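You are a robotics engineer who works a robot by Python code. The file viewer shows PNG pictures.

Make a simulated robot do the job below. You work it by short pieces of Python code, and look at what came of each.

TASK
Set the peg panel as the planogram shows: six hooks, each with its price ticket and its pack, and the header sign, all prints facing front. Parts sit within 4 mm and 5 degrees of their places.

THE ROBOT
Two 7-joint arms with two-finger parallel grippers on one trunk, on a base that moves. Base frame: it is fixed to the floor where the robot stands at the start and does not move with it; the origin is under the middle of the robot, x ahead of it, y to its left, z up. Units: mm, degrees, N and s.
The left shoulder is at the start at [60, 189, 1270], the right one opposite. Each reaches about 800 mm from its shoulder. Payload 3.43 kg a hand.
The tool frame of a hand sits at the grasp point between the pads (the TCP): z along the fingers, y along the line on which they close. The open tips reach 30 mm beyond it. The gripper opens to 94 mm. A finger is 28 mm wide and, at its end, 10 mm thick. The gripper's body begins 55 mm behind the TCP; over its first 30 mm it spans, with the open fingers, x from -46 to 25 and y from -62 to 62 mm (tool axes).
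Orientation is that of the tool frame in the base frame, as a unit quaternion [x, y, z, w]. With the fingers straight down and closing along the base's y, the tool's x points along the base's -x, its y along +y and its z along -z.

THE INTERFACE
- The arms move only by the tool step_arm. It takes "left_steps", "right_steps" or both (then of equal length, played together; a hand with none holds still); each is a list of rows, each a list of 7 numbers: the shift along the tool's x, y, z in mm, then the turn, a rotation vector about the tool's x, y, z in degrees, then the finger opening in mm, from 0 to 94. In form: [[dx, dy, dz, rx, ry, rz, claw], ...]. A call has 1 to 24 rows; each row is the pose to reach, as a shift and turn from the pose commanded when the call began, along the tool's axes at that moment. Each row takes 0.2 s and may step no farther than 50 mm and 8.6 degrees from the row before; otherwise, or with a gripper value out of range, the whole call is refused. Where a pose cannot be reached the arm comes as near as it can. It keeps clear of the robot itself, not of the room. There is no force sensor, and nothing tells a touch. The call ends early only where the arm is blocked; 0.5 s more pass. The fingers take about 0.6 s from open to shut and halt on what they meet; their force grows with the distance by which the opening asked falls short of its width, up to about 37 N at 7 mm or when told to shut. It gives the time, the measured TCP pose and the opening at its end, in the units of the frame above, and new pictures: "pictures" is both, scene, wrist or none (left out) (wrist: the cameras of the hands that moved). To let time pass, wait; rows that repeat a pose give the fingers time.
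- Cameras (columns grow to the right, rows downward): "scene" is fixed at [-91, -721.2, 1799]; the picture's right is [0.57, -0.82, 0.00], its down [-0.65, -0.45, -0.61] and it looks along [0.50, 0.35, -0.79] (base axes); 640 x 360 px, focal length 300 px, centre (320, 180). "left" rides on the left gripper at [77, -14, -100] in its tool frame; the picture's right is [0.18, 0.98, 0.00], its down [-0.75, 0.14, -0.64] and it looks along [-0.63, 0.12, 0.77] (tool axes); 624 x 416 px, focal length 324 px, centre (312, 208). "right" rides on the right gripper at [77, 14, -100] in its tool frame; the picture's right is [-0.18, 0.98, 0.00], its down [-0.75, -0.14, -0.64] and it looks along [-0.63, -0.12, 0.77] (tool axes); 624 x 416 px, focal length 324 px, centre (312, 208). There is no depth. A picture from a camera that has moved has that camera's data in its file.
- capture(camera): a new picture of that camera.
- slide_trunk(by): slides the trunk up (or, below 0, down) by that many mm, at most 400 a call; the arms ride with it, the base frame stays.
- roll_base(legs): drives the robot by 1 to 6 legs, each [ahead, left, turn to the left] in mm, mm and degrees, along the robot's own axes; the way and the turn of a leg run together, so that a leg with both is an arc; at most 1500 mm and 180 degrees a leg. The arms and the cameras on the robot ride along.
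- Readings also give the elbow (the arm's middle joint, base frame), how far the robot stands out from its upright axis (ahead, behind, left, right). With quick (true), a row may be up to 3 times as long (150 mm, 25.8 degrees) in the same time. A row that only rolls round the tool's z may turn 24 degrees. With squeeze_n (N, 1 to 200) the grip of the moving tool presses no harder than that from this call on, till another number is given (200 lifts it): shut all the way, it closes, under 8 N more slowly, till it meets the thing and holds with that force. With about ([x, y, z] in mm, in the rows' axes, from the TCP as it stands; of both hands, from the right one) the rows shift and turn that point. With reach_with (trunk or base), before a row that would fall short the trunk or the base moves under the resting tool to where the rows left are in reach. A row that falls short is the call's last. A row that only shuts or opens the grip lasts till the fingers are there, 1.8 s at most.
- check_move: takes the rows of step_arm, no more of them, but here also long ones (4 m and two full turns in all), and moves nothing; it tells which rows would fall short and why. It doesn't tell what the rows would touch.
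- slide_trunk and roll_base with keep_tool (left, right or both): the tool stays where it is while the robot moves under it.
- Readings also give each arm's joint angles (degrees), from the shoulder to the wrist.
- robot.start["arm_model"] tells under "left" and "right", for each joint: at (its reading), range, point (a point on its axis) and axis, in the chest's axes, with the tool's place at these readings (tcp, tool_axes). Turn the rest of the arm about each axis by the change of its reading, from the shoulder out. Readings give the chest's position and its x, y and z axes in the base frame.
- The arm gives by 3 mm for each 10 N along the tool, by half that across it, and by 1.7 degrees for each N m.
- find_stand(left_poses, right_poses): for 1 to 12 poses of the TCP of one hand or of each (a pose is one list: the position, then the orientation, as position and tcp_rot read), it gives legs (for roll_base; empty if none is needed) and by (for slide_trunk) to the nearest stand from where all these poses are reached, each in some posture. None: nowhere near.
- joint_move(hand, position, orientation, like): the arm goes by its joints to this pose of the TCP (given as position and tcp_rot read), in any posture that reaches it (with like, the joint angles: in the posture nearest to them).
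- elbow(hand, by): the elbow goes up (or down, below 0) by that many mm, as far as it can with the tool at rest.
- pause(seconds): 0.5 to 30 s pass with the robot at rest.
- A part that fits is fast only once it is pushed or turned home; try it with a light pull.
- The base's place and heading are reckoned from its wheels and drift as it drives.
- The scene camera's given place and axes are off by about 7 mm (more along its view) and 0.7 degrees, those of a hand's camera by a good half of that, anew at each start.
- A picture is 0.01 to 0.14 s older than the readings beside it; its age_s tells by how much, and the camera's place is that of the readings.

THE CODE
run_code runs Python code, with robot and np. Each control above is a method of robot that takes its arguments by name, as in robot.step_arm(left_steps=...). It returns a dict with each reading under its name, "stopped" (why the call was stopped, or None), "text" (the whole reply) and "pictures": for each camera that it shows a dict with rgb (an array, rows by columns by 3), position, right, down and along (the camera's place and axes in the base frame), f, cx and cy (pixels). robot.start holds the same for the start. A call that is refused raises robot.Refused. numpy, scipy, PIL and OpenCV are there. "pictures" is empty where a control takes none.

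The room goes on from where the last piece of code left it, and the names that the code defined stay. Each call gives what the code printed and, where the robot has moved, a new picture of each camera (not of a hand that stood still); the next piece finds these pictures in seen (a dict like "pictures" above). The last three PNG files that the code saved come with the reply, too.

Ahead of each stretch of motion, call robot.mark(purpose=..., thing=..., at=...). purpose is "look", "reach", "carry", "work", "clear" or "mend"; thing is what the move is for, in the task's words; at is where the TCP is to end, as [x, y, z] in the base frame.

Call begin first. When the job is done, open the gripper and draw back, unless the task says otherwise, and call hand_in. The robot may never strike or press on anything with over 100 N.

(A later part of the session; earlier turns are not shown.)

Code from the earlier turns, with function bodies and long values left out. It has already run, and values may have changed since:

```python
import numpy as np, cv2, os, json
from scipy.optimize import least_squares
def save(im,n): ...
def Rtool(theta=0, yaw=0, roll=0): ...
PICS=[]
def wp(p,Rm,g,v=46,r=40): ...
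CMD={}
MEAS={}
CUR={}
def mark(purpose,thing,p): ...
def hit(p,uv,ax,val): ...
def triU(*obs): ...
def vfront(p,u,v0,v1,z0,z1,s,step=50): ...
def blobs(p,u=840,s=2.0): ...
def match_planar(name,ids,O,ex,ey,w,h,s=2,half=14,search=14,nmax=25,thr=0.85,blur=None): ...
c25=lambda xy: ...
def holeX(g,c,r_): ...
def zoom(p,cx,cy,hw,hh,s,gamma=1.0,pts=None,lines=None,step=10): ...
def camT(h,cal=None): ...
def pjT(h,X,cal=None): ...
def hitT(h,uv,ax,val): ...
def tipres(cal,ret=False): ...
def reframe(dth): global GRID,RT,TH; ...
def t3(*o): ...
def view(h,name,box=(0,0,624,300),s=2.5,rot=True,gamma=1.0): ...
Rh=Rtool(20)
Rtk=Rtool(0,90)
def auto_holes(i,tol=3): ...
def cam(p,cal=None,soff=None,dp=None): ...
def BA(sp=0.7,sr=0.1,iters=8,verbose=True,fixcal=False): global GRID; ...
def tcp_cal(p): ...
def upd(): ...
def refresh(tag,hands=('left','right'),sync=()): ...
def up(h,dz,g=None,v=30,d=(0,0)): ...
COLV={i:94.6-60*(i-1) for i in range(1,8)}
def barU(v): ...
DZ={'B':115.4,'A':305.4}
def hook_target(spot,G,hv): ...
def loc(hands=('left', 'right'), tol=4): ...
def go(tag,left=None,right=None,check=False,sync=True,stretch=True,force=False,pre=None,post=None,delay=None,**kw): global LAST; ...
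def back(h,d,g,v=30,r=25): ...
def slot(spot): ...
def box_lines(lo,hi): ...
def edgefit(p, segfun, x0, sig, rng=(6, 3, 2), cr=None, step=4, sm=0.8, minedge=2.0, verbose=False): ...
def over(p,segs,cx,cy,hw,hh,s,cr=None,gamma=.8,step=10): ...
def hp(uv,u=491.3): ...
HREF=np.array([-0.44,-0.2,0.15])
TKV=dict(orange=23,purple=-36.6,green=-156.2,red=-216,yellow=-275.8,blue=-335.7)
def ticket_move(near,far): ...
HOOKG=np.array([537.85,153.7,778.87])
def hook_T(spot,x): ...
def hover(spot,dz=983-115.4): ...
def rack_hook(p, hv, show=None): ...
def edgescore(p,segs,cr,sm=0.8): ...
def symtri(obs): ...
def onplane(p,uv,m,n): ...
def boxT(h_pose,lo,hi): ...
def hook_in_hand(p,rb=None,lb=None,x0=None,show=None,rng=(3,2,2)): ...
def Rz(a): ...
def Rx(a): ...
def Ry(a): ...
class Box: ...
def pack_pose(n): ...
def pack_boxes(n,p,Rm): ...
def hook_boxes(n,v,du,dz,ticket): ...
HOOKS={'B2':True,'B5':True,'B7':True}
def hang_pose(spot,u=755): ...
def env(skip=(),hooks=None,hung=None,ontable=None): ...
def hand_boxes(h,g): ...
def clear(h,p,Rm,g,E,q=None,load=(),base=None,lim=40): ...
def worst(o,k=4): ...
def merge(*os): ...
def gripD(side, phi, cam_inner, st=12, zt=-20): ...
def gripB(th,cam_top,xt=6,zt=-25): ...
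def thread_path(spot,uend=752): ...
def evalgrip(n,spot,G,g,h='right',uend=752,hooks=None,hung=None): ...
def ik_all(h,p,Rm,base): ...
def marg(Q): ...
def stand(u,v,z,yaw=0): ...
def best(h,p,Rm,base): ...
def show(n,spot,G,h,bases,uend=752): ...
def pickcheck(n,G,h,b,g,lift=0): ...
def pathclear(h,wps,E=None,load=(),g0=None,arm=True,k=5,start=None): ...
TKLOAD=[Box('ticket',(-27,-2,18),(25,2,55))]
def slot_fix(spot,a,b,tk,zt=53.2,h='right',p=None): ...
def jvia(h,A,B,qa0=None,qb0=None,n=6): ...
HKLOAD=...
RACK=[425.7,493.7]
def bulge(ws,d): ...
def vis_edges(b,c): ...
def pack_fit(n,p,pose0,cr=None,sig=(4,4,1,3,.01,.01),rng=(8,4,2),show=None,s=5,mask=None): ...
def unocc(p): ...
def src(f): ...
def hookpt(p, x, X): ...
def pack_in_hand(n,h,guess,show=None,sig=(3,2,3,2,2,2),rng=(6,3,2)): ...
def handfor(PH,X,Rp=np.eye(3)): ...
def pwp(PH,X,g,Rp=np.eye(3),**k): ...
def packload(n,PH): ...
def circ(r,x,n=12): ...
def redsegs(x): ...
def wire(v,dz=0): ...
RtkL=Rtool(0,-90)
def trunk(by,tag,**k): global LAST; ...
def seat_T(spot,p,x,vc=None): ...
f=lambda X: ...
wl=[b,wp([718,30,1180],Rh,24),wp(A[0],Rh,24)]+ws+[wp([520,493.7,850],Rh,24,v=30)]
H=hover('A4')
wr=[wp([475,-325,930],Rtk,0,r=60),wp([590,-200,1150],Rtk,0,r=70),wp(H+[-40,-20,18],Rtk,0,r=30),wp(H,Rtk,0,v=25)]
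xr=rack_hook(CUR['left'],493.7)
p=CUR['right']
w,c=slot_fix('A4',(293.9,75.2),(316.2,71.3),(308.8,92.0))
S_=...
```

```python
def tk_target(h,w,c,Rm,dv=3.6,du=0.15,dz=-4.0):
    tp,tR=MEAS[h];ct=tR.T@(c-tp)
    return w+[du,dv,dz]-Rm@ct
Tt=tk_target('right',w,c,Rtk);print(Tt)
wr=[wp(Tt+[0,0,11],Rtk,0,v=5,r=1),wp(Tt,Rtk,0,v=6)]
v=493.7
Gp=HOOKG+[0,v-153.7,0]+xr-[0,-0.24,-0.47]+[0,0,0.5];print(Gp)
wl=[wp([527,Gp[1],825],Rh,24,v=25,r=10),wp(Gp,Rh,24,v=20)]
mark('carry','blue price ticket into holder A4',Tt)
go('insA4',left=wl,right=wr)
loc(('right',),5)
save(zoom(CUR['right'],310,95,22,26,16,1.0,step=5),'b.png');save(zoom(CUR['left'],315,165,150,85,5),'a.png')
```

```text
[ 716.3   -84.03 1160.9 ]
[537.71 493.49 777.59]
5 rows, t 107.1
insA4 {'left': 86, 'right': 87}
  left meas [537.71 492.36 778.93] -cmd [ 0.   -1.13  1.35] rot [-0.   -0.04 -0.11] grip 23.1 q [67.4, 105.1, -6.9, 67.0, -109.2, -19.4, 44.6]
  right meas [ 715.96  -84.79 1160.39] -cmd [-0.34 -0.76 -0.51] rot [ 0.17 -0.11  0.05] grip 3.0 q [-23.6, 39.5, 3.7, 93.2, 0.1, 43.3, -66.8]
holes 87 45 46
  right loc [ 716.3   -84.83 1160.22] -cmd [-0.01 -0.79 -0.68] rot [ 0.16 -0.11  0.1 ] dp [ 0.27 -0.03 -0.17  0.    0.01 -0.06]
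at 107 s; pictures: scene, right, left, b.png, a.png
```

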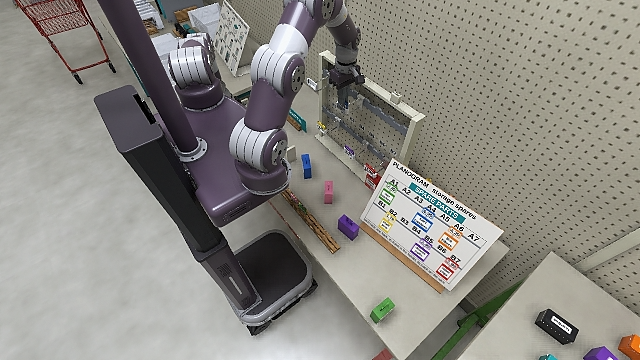

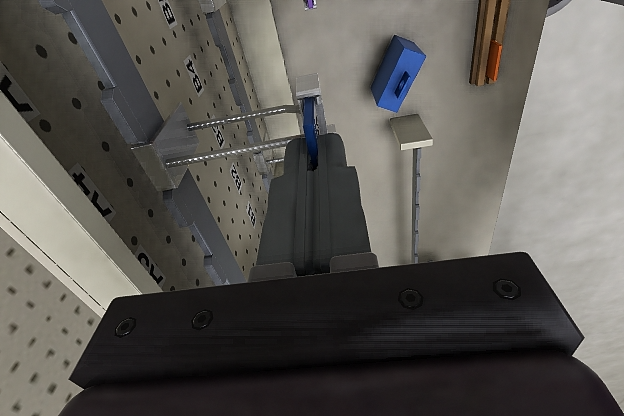

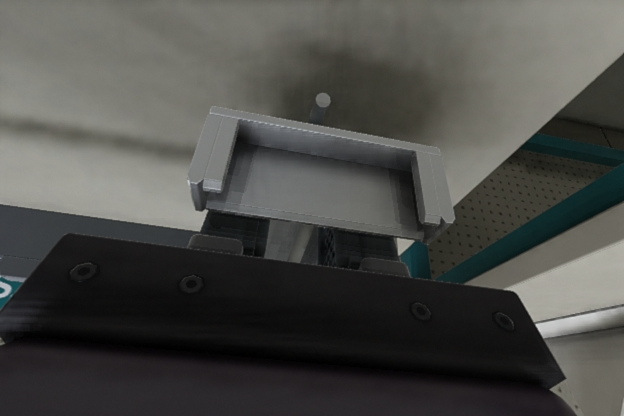

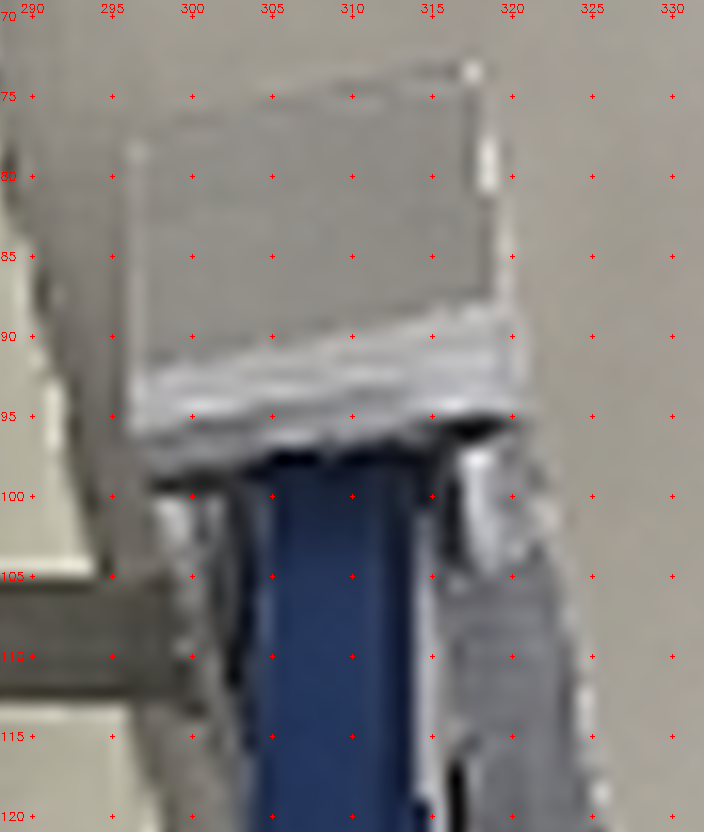

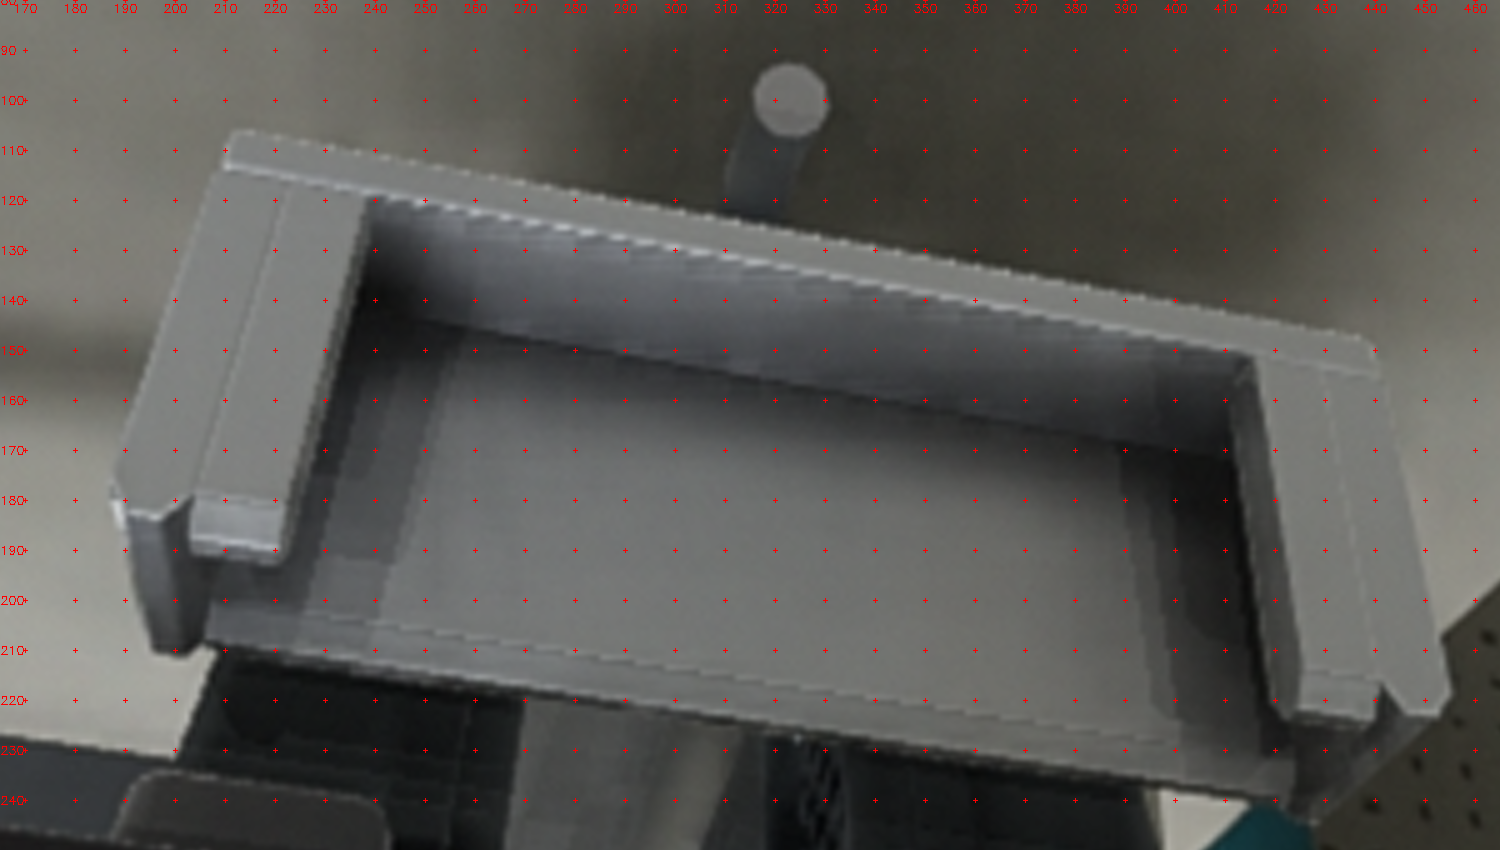

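```python
x=hook_in_hand(CUR['left'],(211,106),(439,148));d=x[:3]-HREF
wl=[wp(CMD['left'][0]+[d[0]*.7,d[1]*.9,d[2]*.7],Rh,24,v=6)]
wr=[wp(CMD['right'][0]+[0,0.5,-10],Rtk,0,v=7)]
go('ins3A4',left=wl,right=wr,sync=False,post={'left':0,'right':14})
xh=hook_in_hand(CUR['left'],(202.5,106.3),(434.5,148))
save(zoom(CUR['right'],310,130,70,90,5,1.0),'b.png')
```

```text
edges 54 med res 0.24 sd [0.1  0.16 0.1  0.29 0.31]
hook in hand [ 0.62  1.44 -1.62] [-0.42 -0.8 ]
4 rows, t 108.2
ins3A4 {'left': 88, 'right': 89}
  left meas [537.14 493.88 778.14] -cmd [-1.   -0.9   1.68] rot [-0.02  0.06 -0.23] grip 8.3 q [67.3, 105.9, -7.5, 65.9, -111.5, -19.6, 47.2]
  right meas [ 716.02  -84.44 1151.38] -cmd [-0.28 -0.91  0.48] rot [ 0.11 -0.04  0.21] grip 13.8 q [-23.7, 40.2, 4.3, 93.1, -0.1, 42.1, -66.5]
edges 56 med res 0.22 sd [0.09 0.15 0.09 0.27 0.3 ]
hook in hand [-0.72 -0.35  0.16] [-0.61 -1.09]
at 108 s; pictures: scene, right, left, b.png
```

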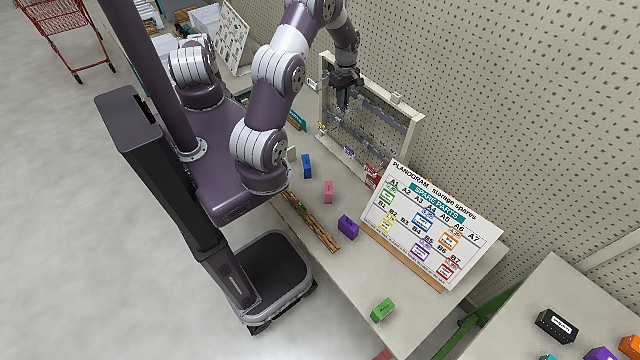

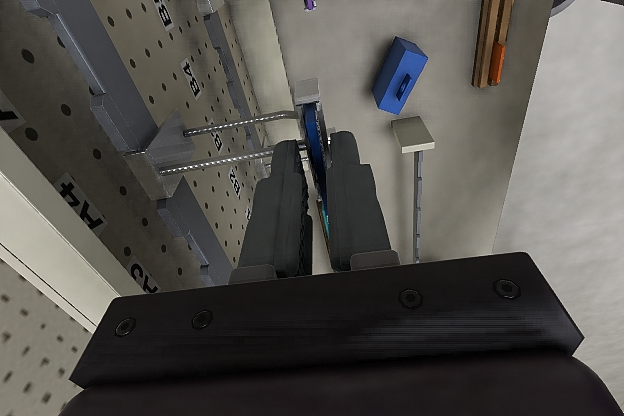

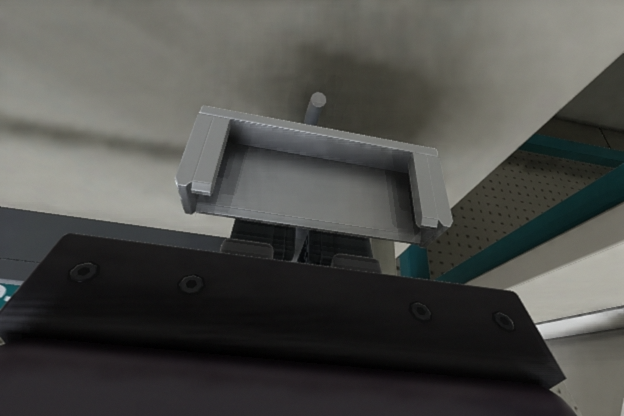

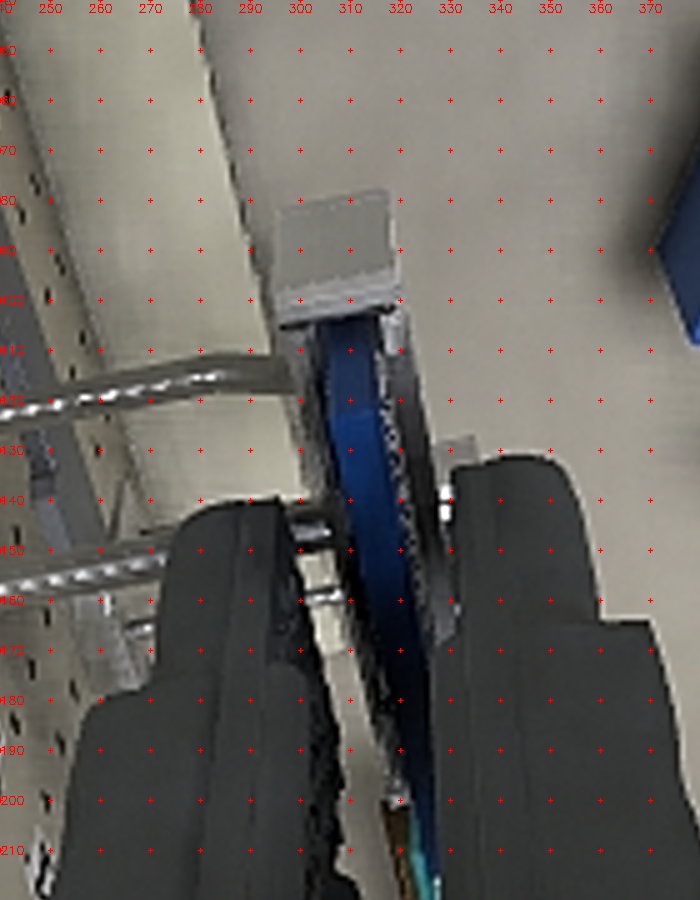

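```python
HOOKS['A4']=True;RACK.clear()
Rh2=Ry(2.5)@Rh
def seat_T(spot,p,x,Rm,du=4.0,vc=None):
    v=COLV[int(spot[1])]+0.15 if vc is None else vc
    tp,tR=tcp_cal(p);c=tR.T@(hookpt(p,x,[587,153.7,805])-tp)
    return np.array([barU(v)+du,v,922.8+DZ[spot[0]]-115.4])-Rm@c
T=seat_T('A6',CUR['left'],xh,Rh2);print(T)
a0=up('left',25,v=14);a0['r']=5
a=wp(MEAS['left'][0]+[0,0,100],Rh,0,v=40,r=30)
ws=jvia('left',(a['p'],Rh,0),(np.array([718,150,1190.]),Rh,0),qb0=[5,20,20,105,-10,15,10])
wl=[a0,a]+ws+[wp([718,-135,1192],Rh2,0),wp([724,-198,1150],Rh2,0),wp(T+[-26,0,30],Rh2,0,v=30)]
pathclear('left',wl,env(),load=HKLOAD,k=7)
Rpark=Rtool(0,-88)
tp=MEAS['right'][0]
wr=[wp(tp+[0,0,45],Rtk,14,v=25,r=20),wp([715,-190,1205],Rtool(0,50),30),wp([735,-330,1185],Rtool(0,-20),60),wp([780,-440,1120],Rpark,82)]
pathclear('right',wr,env(),k=7)
go('x',left=wl,right=wr,check=2,stretch=False)
```

```text
[ 760.77 -203.53 1088.79]
left qb [  6.  14.  23. 109.   7.  15. -12.] err 0.0 [[608, 492, 940], [668, 462, 1001], [711, 407, 1059], [735, 333, 1110], [737, 245, 1153], [718, 150, 1190]]
left clearance [('hook', 'rackbar', -4.1), ('hook', 'beam', 13.5), ('hook', 'barA', 15.3), ('hook', 'rackL', 20.6), ('hook', 'postL', 22.3), ('finger', 'rackL', 22.6), ('tip', 'rackbar', 23.4)] end q [-41.  59. -12.  90. -22.  32.  59.]
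right clearance [('tip', 'A4ticket', 3.9), ('finger', 'postR', 7.0), ('tip', 'A4holder', 7.9), ('finger', 'A4ticket', 10.6), ('tip', 'postR', 10.6), ('tip', 'A4upwire', 13.4), ('finger', 'beam', 18.5)] end q [20. 54.  4. 73.  0. 49. 67.]
x 26 rows: every row is in reach
0 [[537, 494, 789], [716, -84, 1164]]
1 [[537, 494, 804], [716, -86, 1189]]
2 [[537, 494, 835], [716, -104, 1198]]
3 [[542, 494, 875], [716, -125, 1200]]
4 [[571, 493, 908], [715, -145, 1201]]
5 [[605, 490, 938], [715, -166, 1203]]
6 [[637, 478, 969], [715, -185, 1204]]
7 [[665, 461, 999], [717, -203, 1203]]
8 [[689, 436, 1029], [719, -218, 1201]]
9 [[709, 406, 1057], [721, -234, 1199]]
10 [[722, 372, 1083], [723, -249, 1197]]
11 [[732, 334, 1107], [726, -264, 1194]]
12 [[735, 294, 1129], [728, -280, 1192]]
13 [[735, 253, 1148], [730, -295, 1190]]
14 [[730, 212, 1166], [732, -311, 1188]]
15 [[722, 170, 1181], [735, -326, 1185]]
16 [[718, 125, 1190], [739, -340, 1179]]
17 [[718, 80, 1190], [744, -352, 1172]]
18 [[718, 34, 1191], [749, -365, 1164]]
19 [[718, -11, 1191], [754, -377, 1157]]
20 [[718, -57, 1191], [759, -390, 1150]]
21 [[718, -102, 1192], [765, -402, 1142]]
22 [[719, -146, 1182], [770, -415, 1135]]
23 [[723, -185, 1158], [775, -427, 1127]]
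24 [[731, -201, 1131], [779, -437, 1122]]
25 [[735, -204, 1119], [780, -440, 1120]]
at 108 s; pictures: scene
```

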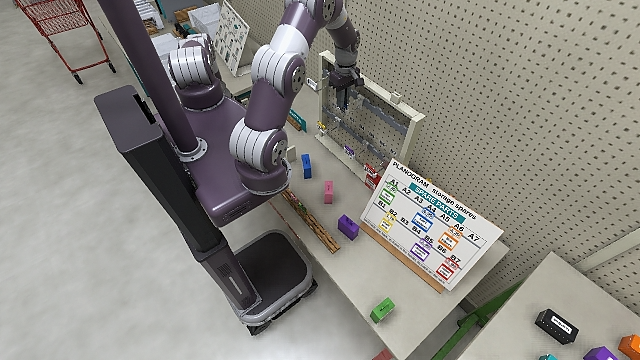

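```python
wr=[wp(tp+[0,0,45],Rtk,14,v=25,r=20),wp([705,-200,1205],Rtool(0,50),30),wp([705,-360,1185],Rtool(0,-25),60),wp([740,-460,1130],Rpark,82)]
pathclear('right',wr,env(),k=6)
mark('carry','hook for A6',wl[-1]['p'])
go('preA6',left=wl,right=wr,stretch=False)
loc(('left',))
p=CUR['left'];xh=hook_in_hand(p,x0=xh.copy());print('clip',hookpt(p,xh,[587,153.7,805]),'plate bottom',hookpt(p,xh,[582,153.7,755]))
a=vfront(p,barU(-205),-330,-60,1060,1140,5,step=10)
b=vfront(p,barU(-205),-330,-60,870,950,5,step=10)
save(np.vstack([a,b]),'a.png')
```

```text
right clearance [('tip', 'A4ticket', 3.9), ('tip', 'A4holder', 7.9), ('finger', 'A4ticket', 10.6), ('tip', 'A4upwire', 13.4), ('finger', 'A4holder', 24.9), ('finger', 'A4upwire', 30.4)] end q [24. 48.  4. 83.  0. 45. 64.]
26 rows, t 115.6
preA6 {'left': 90, 'right': 91}
  left meas [ 731.99 -204.55 1115.53] -cmd [-2.78 -1.02 -3.26] rot [-0.18 -0.21  0.24] grip 8.3 q [-41.0, 56.3, -7.0, 88.9, -23.6, 30.6, 60.5]
  right meas [ 740.3  -459.4  1128.89] -cmd [ 0.3   0.6  -1.11] rot [-0.02 -0.07  0.18] grip 81.8 q [23.7, 45.9, 6.0, 83.3, -0.1, 44.7, 64.1]
holes 90 60 62
  left loc [ 731.99 -205.22 1114.86] -cmd [-2.78 -1.69 -3.93] rot [-0.2  -0.21  0.2 ] dp [ 0.01 -0.75 -0.67  0.01 -0.    0.04]
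edges 57 med res 0.22 sd [0.08 0.14 0.09 0.28 0.29]
hook in hand [-0.62 -0.21  0.31] [-0.62 -0.78]
clip [ 781.02 -206.7  1139.19] plate bottom [ 773.68 -206.87 1089.48]
at 116 s; pictures: scene, right, left, a.png
```

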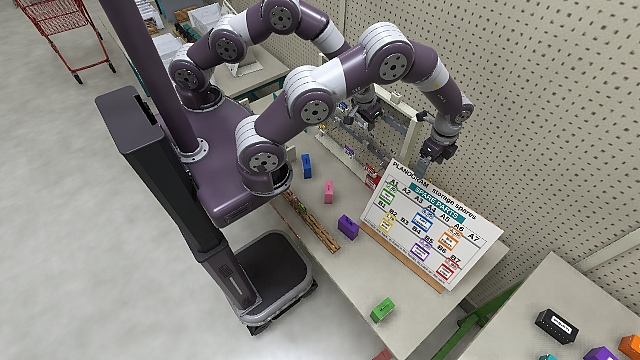

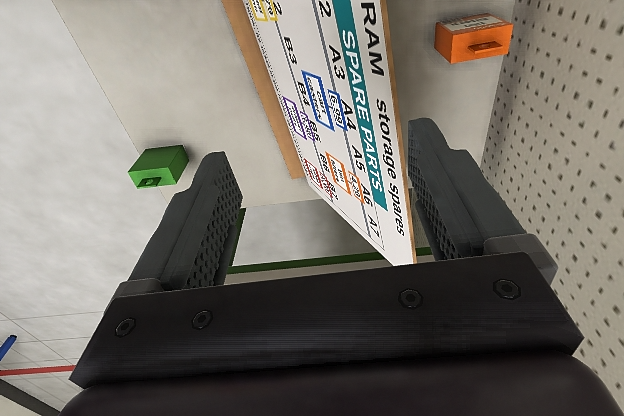

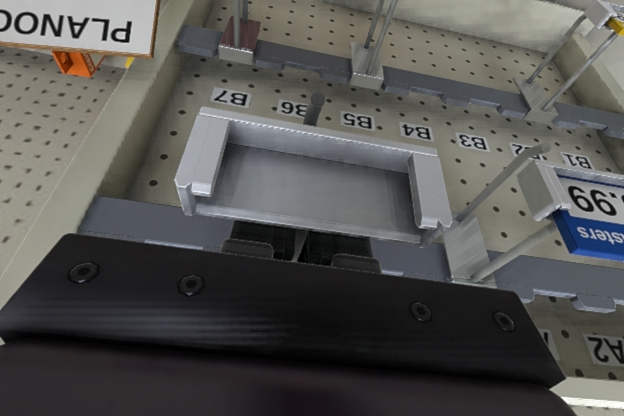

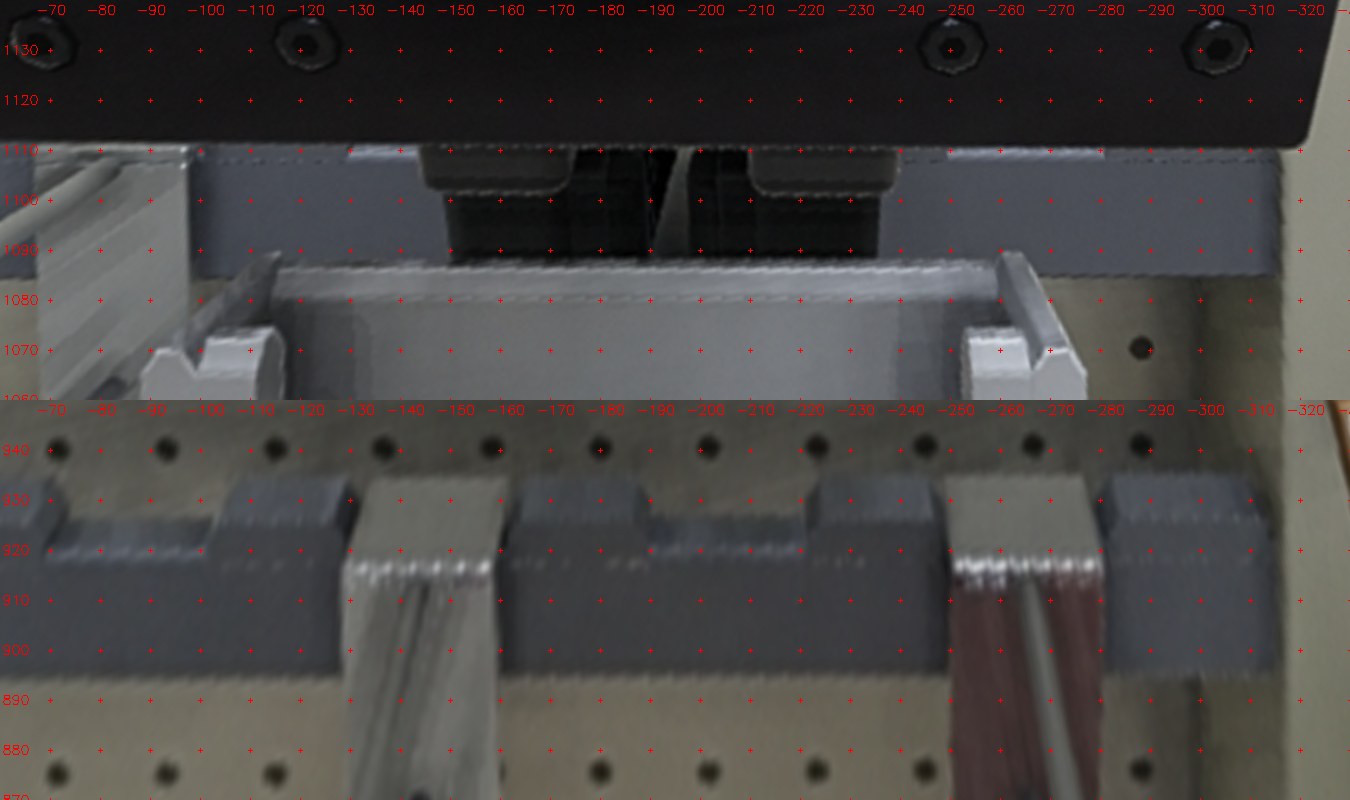

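```python
Rh4=Rx(0.5)@Rh2
T=seat_T('A6',p,xh,Rh4,du=3.6,vc=-205.3);print(T)
wl=[wp(T+[0.9,0,26],Rh4,0,v=15,r=3),wp(T+[0.9,0,8],Rh4,0,v=7,r=1),wp(T,Rh4,0,v=6)]
mark('carry','hook for A6',T)
go('seatA6',left=wl)
loc(('left',))
p=CUR['left'];xx=hook_in_hand(p,x0=xh.copy());print('clip',hookpt(p,xx,[587,153.7,805]),'plate bottom',hookpt(p,xx,[582,153.7,755]))
```

```text
[ 760.26 -203.82 1088.66]
7 rows, t 117.4
seatA6 {'left': 92, 'right': 93}
  left meas [ 760.62 -203.19 1090.78] -cmd [0.36 0.63 2.12] rot [ 0.06 -0.22 -0.03] grip 8.3 q [-38.7, 62.5, -7.2, 81.2, -22.1, 31.7, 56.7]
holes 92 75 77
  left loc [ 759.8  -202.87 1091.13] -cmd [-0.45  0.95  2.46] rot [-0.02 -0.26 -0.01] dp [-0.87  0.21  0.25  0.08 -0.04  0.01]
edges 57 med res 0.24 sd [0.08 0.14 0.09 0.27 0.27]
hook in hand [-0.63 -0.18  0.29] [-0.47 -0.62]
clip [ 808.8  -204.16 1115.46] plate bottom [ 801.51 -204.   1065.74]
at 117 s; pictures: scene, left
```

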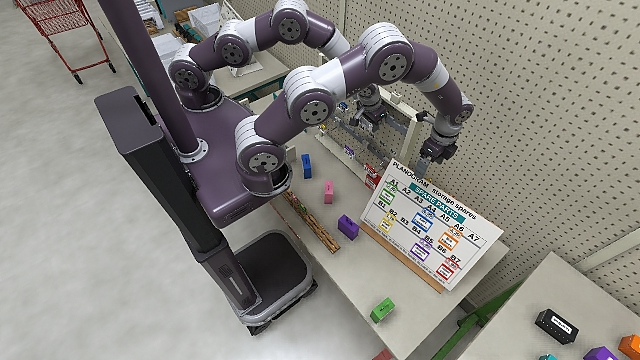

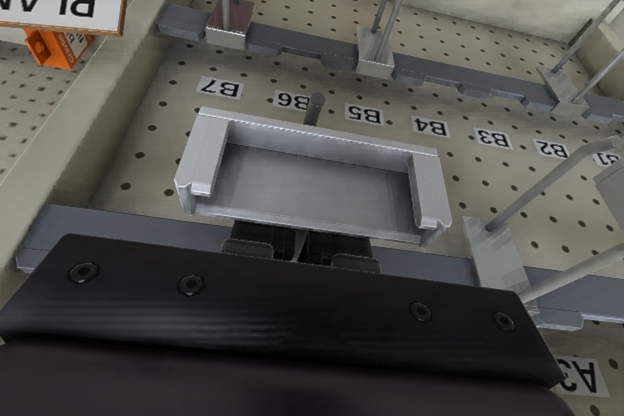

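```python
c=CMD['left'][0]
wl=[wp(c+[0,-1.8,-0.4],Rh4,0,v=2)]
mark('work','hook for A6',wl[0]['p'])
go('seatA6b',left=wl,sync=False)
loc(('left',))
p=CUR['left'];xx=hook_in_hand(p,x0=xx.copy());print('clip',hookpt(p,xx,[587,153.7,805]),'plate bottom',hookpt(p,xx,[582,153.7,755]))
print(TKV)
```

```text
1 rows, t 117.8
seatA6b {'left': 94, 'right': 95}
  left meas [ 759.5  -204.22 1090.22] -cmd [-0.76  1.4   1.96] rot [-0.01 -0.12 -0.09] grip 8.3 q [-38.8, 62.9, -7.2, 80.6, -21.9, 32.0, 56.7]
holes 94 76 79
  left loc [ 759.78 -204.43 1089.74] -cmd [-0.48  1.19  1.48] rot [-0.04 -0.16 -0.08] dp [ 0.22 -0.23 -0.56  0.02 -0.04 -0.  ]
edges 57 med res 0.23 sd [0.08 0.13 0.09 0.25 0.26]
hook in hand [-0.6  -0.14  0.27] [-0.39 -0.49]
clip [ 808.85 -205.49 1113.97] plate bottom [ 801.47 -205.28 1064.27]
{'orange': 23, 'purple': -36.6, 'green': -156.2, 'red': -216, 'yellow': -275.8, 'blue': -335.7}
at 118 s; pictures: scene
```

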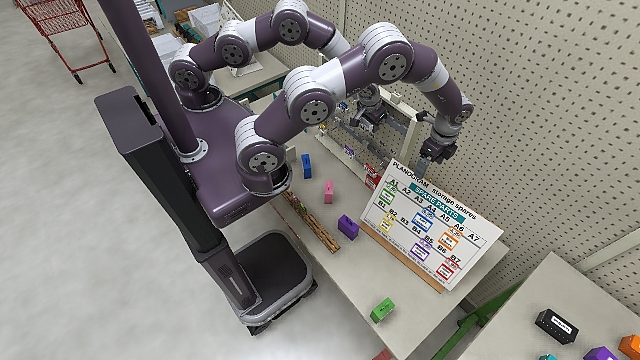

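```python
HOOKS['A6']=False
b=wp(MEAS['left'][0]+[0,0,1]-85*Rh4[:,2],Rh4,24,v=30,r=30)
wl=[b,wp([630,-190,1150],Rtool(0,-25),22),wp([530,-165,960],Rtool(0,-70),20),wp([472,TKV['green'],850],RtkL,20,r=25),wp([468.7,TKV['green'],806],RtkL,20,v=30)]
pathclear('left',wl,env(),g0=24,k=6)
go('x',left=wl,pre={'left':22},check=2)
```

```text
left clearance [('finger', 'A6upwire', 6.7), ('tip', 'A6lowwire', 8.3), ('tip', 'A6upwire', 8.7), ('finger', 'A6lowwire', 9.9), ('tip', 'A6holder', 12.8), ('tip', 'rail', 13.0)] end q [-58.  95.  -8. 101.   0.  -8. -31.]
x 19 rows: every row is in reach
0 [[760, -204, 1090]]
1 [[756, -205, 1101]]
2 [[748, -205, 1127]]
3 [[739, -205, 1155]]
4 [[714, -202, 1168]]
5 [[688, -198, 1162]]
6 [[662, -195, 1157]]
7 [[636, -191, 1147]]
8 [[616, -186, 1123]]
9 [[599, -182, 1091]]
10 [[582, -178, 1059]]
11 [[565, -174, 1027]]
12 [[548, -170, 995]]
13 [[530, -165, 961]]
14 [[510, -162, 923]]
15 [[490, -159, 884]]
16 [[473, -156, 847]]
17 [[470, -156, 818]]
18 [[469, -156, 806]]
at 118 s; pictures: scene
```

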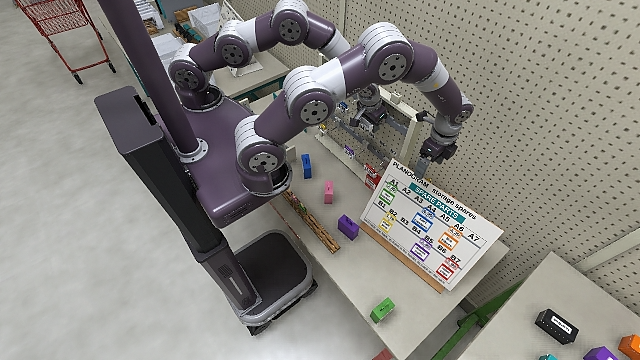

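```python
wl[0]=wp(MEAS['left'][0]+[0,0,1]-92*Rh4[:,2],Rh4,24,v=30,r=30);wl[1]['p'][2]=1158
mark('reach','green price ticket',wl[-1]['p'])
go('preGreen',left=wl,pre={'left':22})
save(zoom(CUR['left'],309,135,55,75,8,.7),'b.png')
```

```text
19 rows, t 123.1
preGreen {'left': 96, 'right': 97}
  left meas [ 469.75 -154.95  808.07] -cmd [1.05 1.25 2.07] rot [ 0.47 -0.21  0.09] grip 20.3 q [-58.2, 66.7, 50.6, 60.8, 14.1, 1.9, -45.6]
at 123 s; pictures: scene, left, b.png
```

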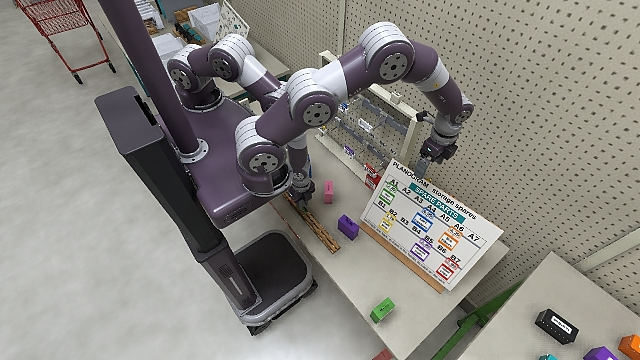

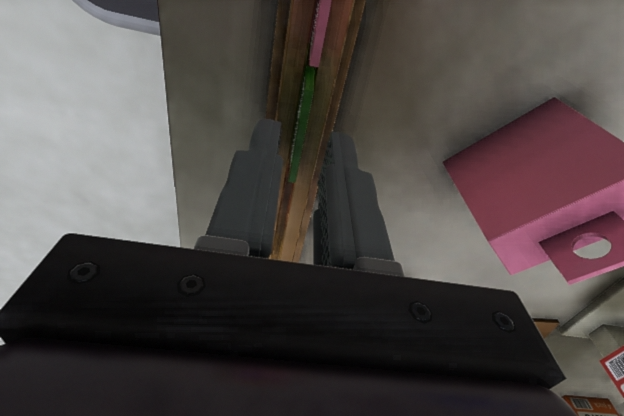

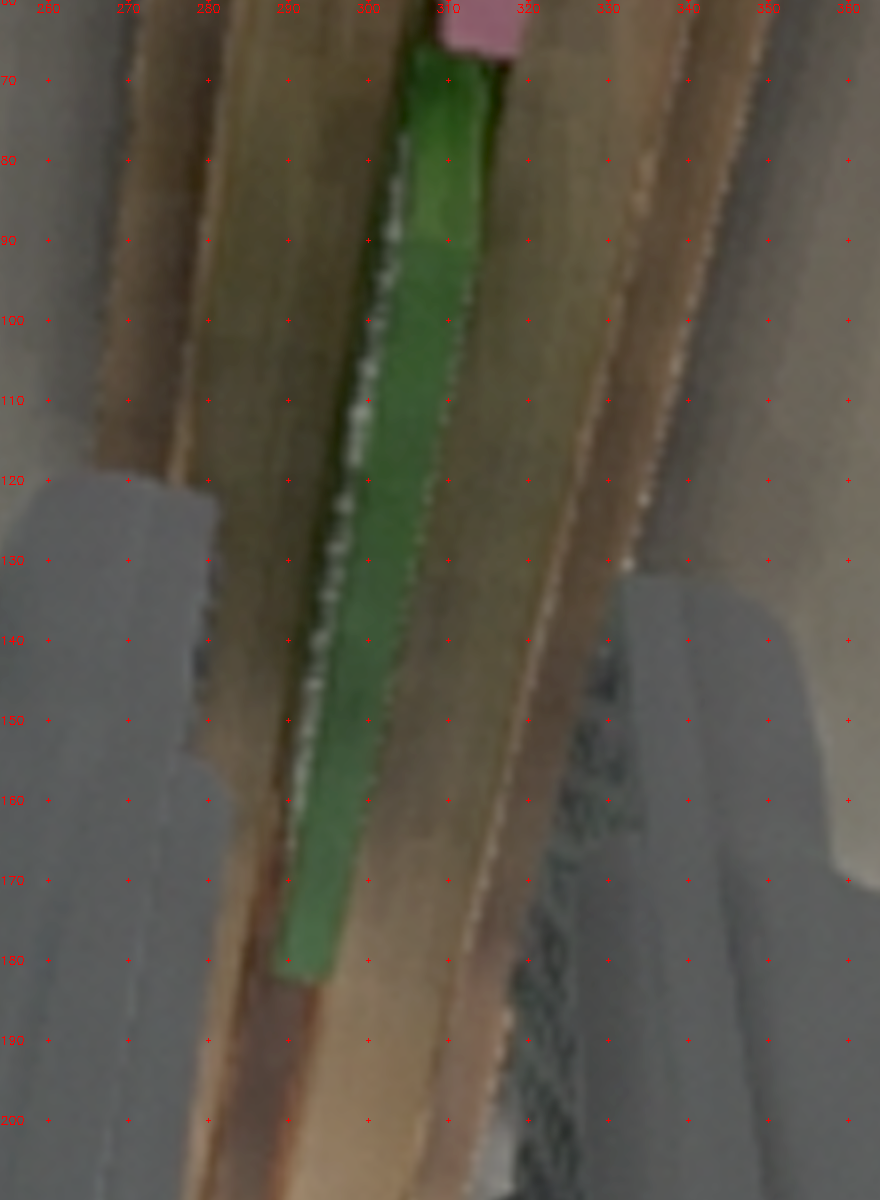

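```python
def ticket_move2(h,near,far):
    p0,R0=MEAS[h];zt=p0[2]-762.8
    def f(x): return np.r_[(pjT(h,x)-near)/.4,(pjT(h,x+[-50.85,0,0])-far)/.4,(x[2]-zt)/.8]
    r=least_squares(f,[24,0,zt]);x=r.x
    d=R0@(x-np.array([24.8,0.0,18.72]));print('ticket near corner in tool',x,'z by reading',zt,'res',r.fun,'move',d)
    return d
dL=ticket_move2('left',np.array([309.6,90.2]),np.array([291.7,182.3]))
```

```text
ticket near corner in tool [24.43 -0.91 45.35] z by reading 45.26919874628243 res [ 0.08 -0.05 -0.09  0.08  0.1 ] move [ -1.13  -0.47 -26.62]
at 123 s; pictures: none, as the robot has not moved
```

```python
wl=[wp(MEAS['left'][0]+dL,RtkL,20,v=16)]
mark('reach','green price ticket',wl[-1]['p'])
go('grGreen',left=wl,post={'left':0})
save(zoom(CUR['left'],309,125,45,60,9,.7),'b.png')
H=hover('A1')+[0,1,4]
a=up('left',50,v=22);a['R']=RtkL;a['r']=20
wl=[a,wp([505,-110,930],RtkL,0,r=60),wp([620,30,1160],RtkL,0,r=70),wp(H+[-40,-20,16],RtkL,0,r=30),wp(H,RtkL,0,v=25)]
pathclear('left',wl,env(),load=TKLOAD,k=6)
go('x',left=wl,check=True)
```

```text
5 rows, t 125.5
grGreen {'left': 98, 'right': 99}
  left meas [ 468.08 -156.92  781.24] -cmd [-0.54 -1.5  -0.21] rot [ 0.17  0.09 -0.04] grip 2.9 q [-59.0, 88.5, 14.0, 83.0, 0.8, -5.5, -31.3]
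left clearance [('ticket', 'rail', -18.7), ('tip', 'rail', -9.9), ('ticket', 'A1holder', 6.6), ('finger', 'rail', 7.1), ('ticket', 'table', 8.1), ('ticket', 'A1upwire', 13.1)] end q [ -2.  26.  16.  96.  -0.  42. -88.]
x 16 rows: every row is in reach
at 126 s; pictures: scene, left, b.png
```

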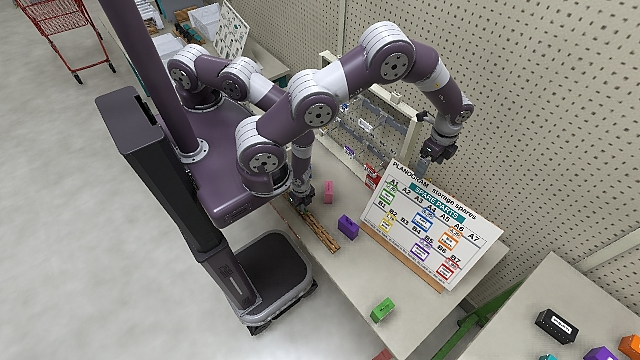

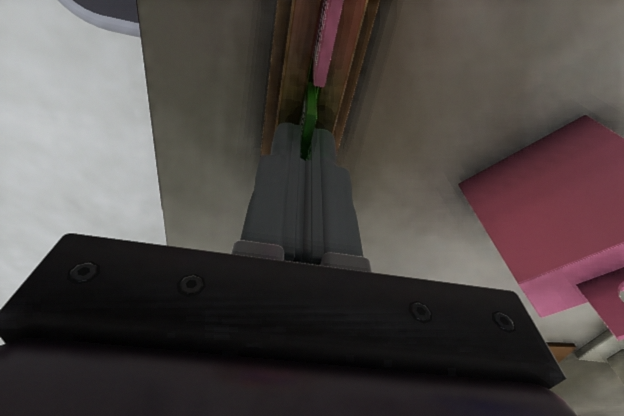

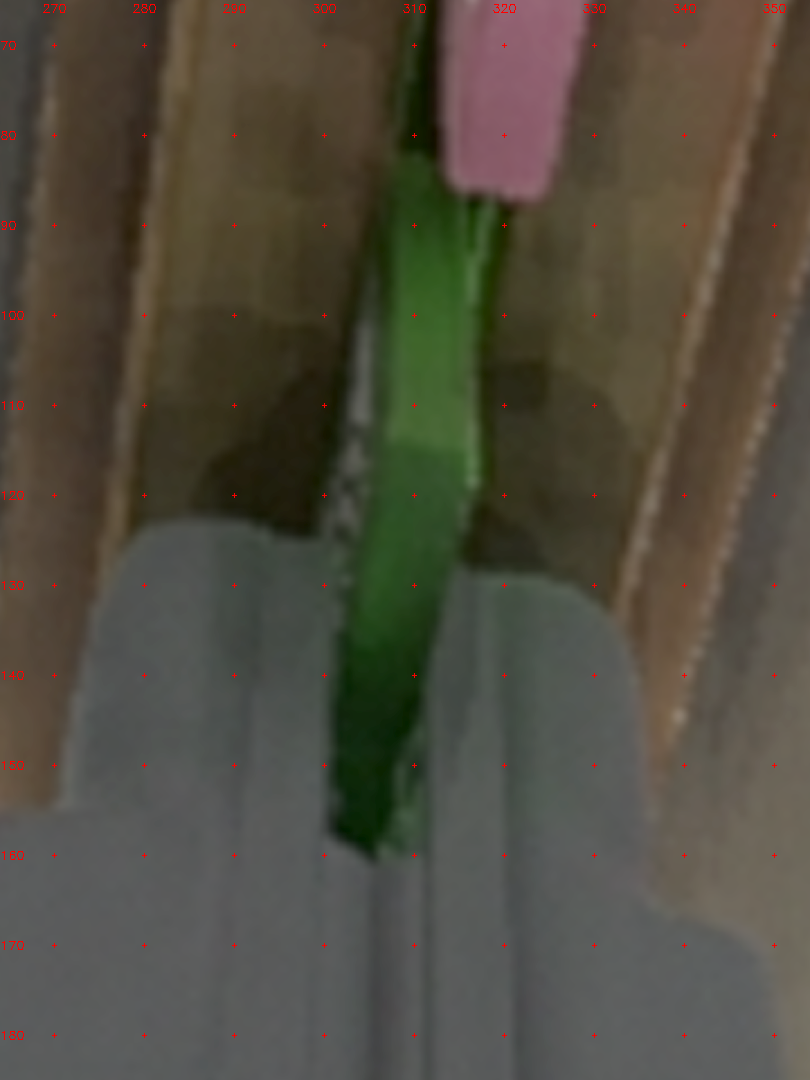

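```python
a=up('left',65,v=24);a['R']=RtkL;a['r']=22;wl[0]=a
mark('carry','green price ticket to A1',wl[-1]['p'])
go('tkA1',left=wl)
loc(('left',),5)
save(zoom(CUR['left'],312,76,22,26,18,.8,step=5),'a.png');save(zoom(CUR['left'],310,120,70,90,5,.8),'b.png')
```

```text
16 rows, t 129.5
tkA1 {'left': 100, 'right': 101}
  left meas [ 711.41   95.52 1176.89] -cmd [-4.66  0.42 -0.11] rot [-0.32 -0.08  0.12] grip 2.9 q [-2.2, 35.4, -3.6, 109.3, 0.2, 38.5, -87.6]
holes 100 60 61
  left loc [ 711.54   94.82 1177.77] -cmd [-4.52 -0.28  0.77] rot [-0.29 -0.16  0.1 ] dp [ 0.16 -0.55  0.78 -0.08  0.03  0.02]
at 129 s; pictures: scene, left, a.png, b.png
```

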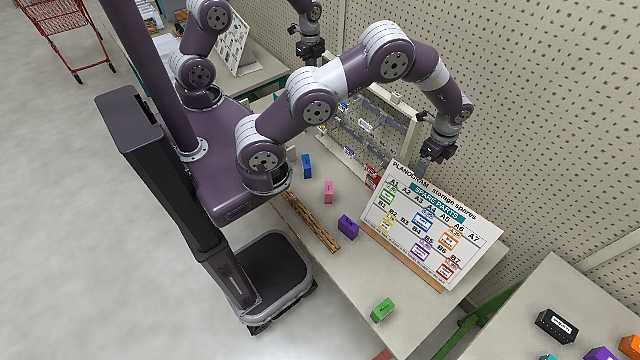

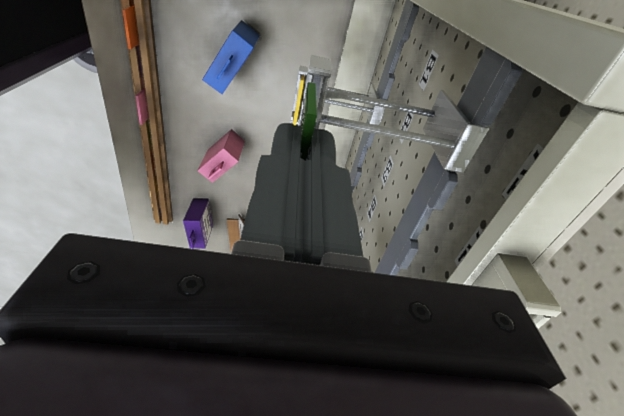

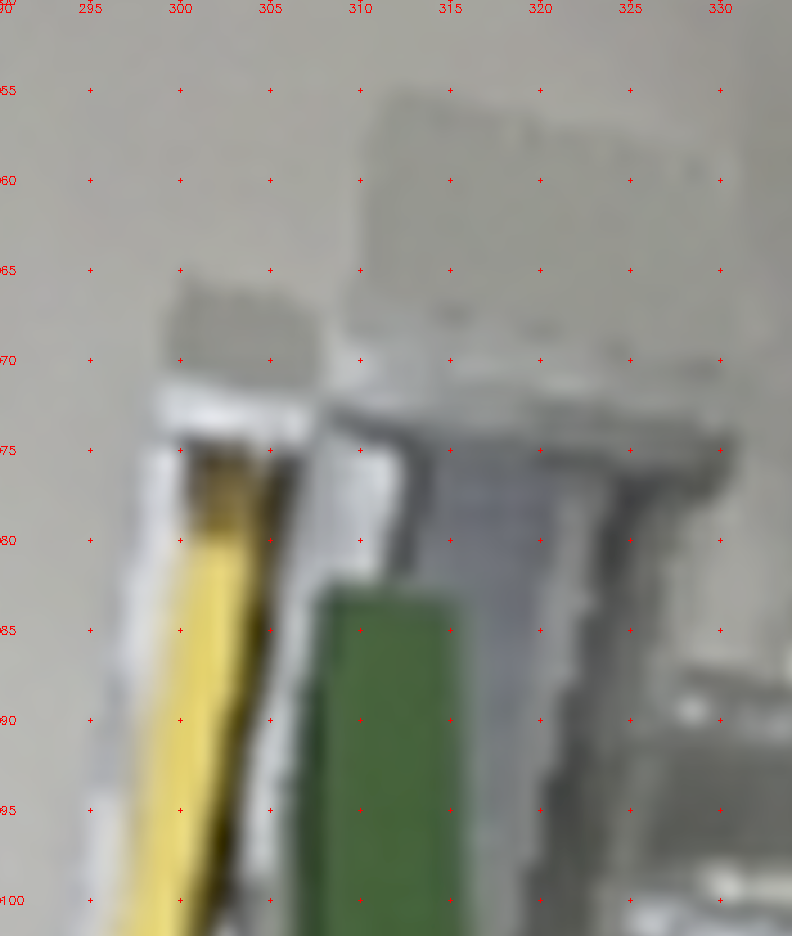

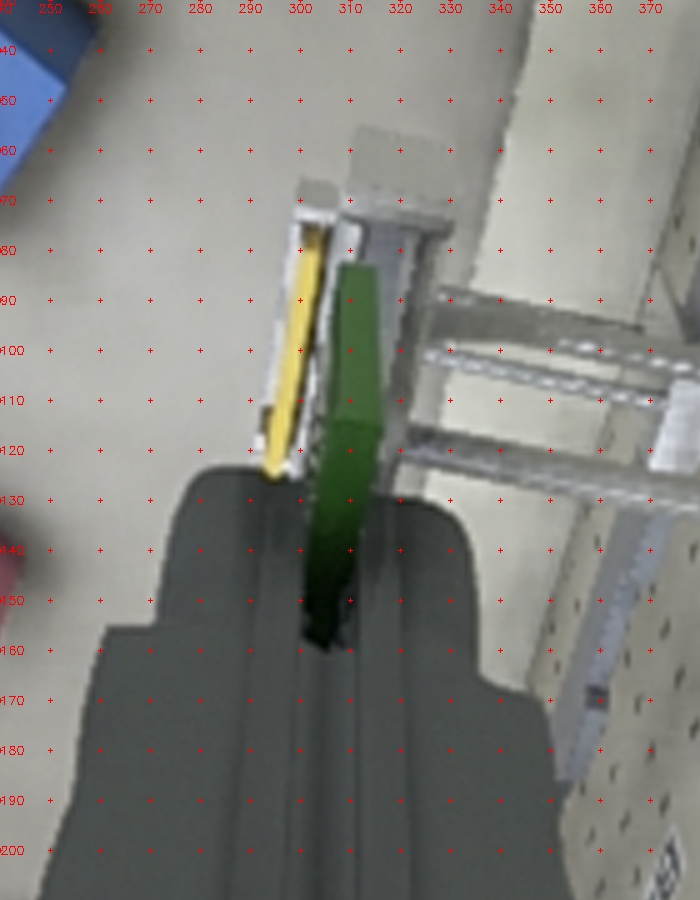

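```python
p=CUR['left']
def stretch(p,lo,hi):
    q=dict(p);q['rgb']=np.clip((p['rgb'].astype(float)-lo)*255/(hi-lo),0,255).astype(np.uint8);return q
print(p['rgb'][60,320],p['rgb'][60,305])
save(zoom(stretch(p,80,190),318,70,20,20,22,1,step=5),'a.png')
w,c=slot_fix('A1',(309.0,67.6),(331.2,71.6),(311.7,82.9),h='left')
print([hit(p,q,2,1093.5) for q in ((311.3,54.8),(331,58.7))])
print([hit(PICS[85],q,2,1093.5) for q in ((294.6,62.0),(314.3,58.3))])
```

```text
[132 133 125] [151 151 144]
wall [ 709.96  122.57 1111.7 ] [ 721.02  122.84 1111.7 ] len 11.07 ticket corner [ 711.78  119.81 1124.5 ] diff [-3.71 -2.9  12.8 ]
[array([ 710.91,  123.98, 1093.5 ]), array([ 721.58,  124.1 , 1093.5 ])]
[array([ 722.16, -113.91, 1093.5 ]), array([ 711.3 , -113.93, 1093.5 ])]
at 129 s; pictures: a.png
```

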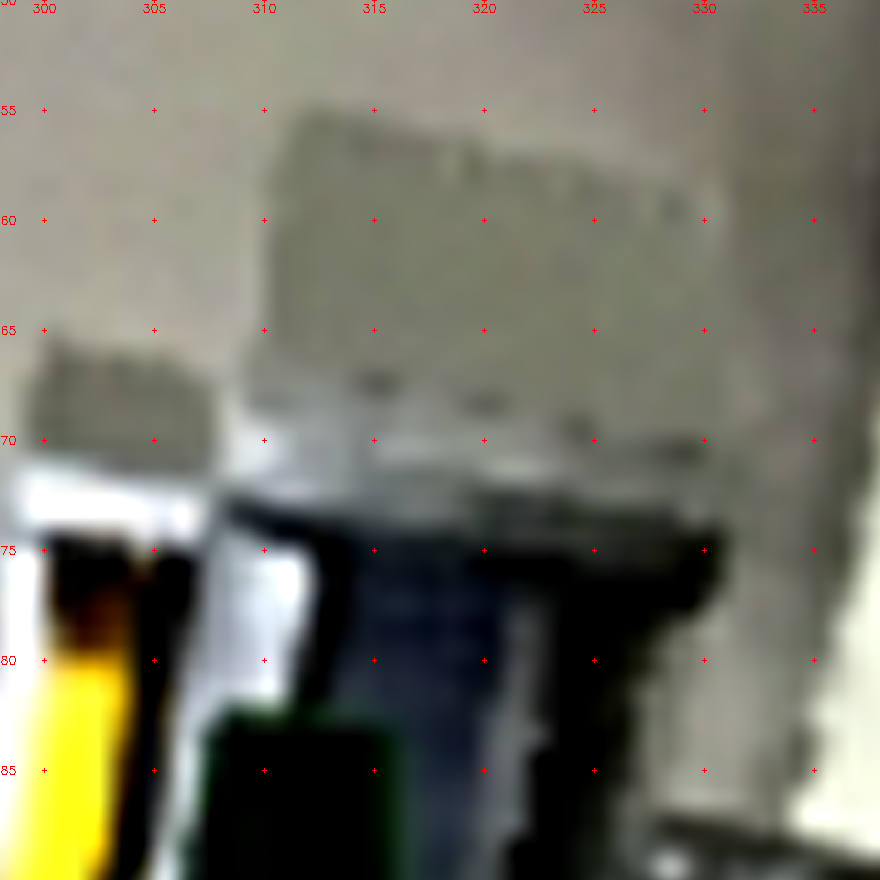

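```python
w=np.array([715.6,123.0,1111.7])
Tt=tk_target('left',w,c,RtkL,dv=-3.4);print(Tt)
wl=[wp(Tt+[0,0,11],RtkL,0,v=5,r=1),wp(Tt,RtkL,0,v=6)]
mark('carry','green price ticket into holder A1',Tt)
go('insA1',left=wl)
loc(('left',),5)
save(zoom(stretch(CUR['left'],20,220),312,90,22,26,16,1.0,step=5),'b.png')
```

```text
[ 715.83   94.46 1160.9 ]
4 rows, t 130.8
insA1 {'left': 102, 'right': 103}
  left meas [ 715.31   93.75 1161.23] -cmd [-0.52 -0.71  0.33] rot [ 0.37 -0.02  0.03] grip 2.9 q [-2.3, 38.3, -3.0, 107.3, 0.1, 37.7, -87.3]
holes 102 58 59
  left loc [ 716.26   93.91 1160.96] -cmd [ 0.44 -0.56  0.06] rot [ 0.39 -0.08 -0.  ] dp [ 0.95  0.25 -0.35 -0.06  0.02  0.03]
at 131 s; pictures: scene, left, b.png
```

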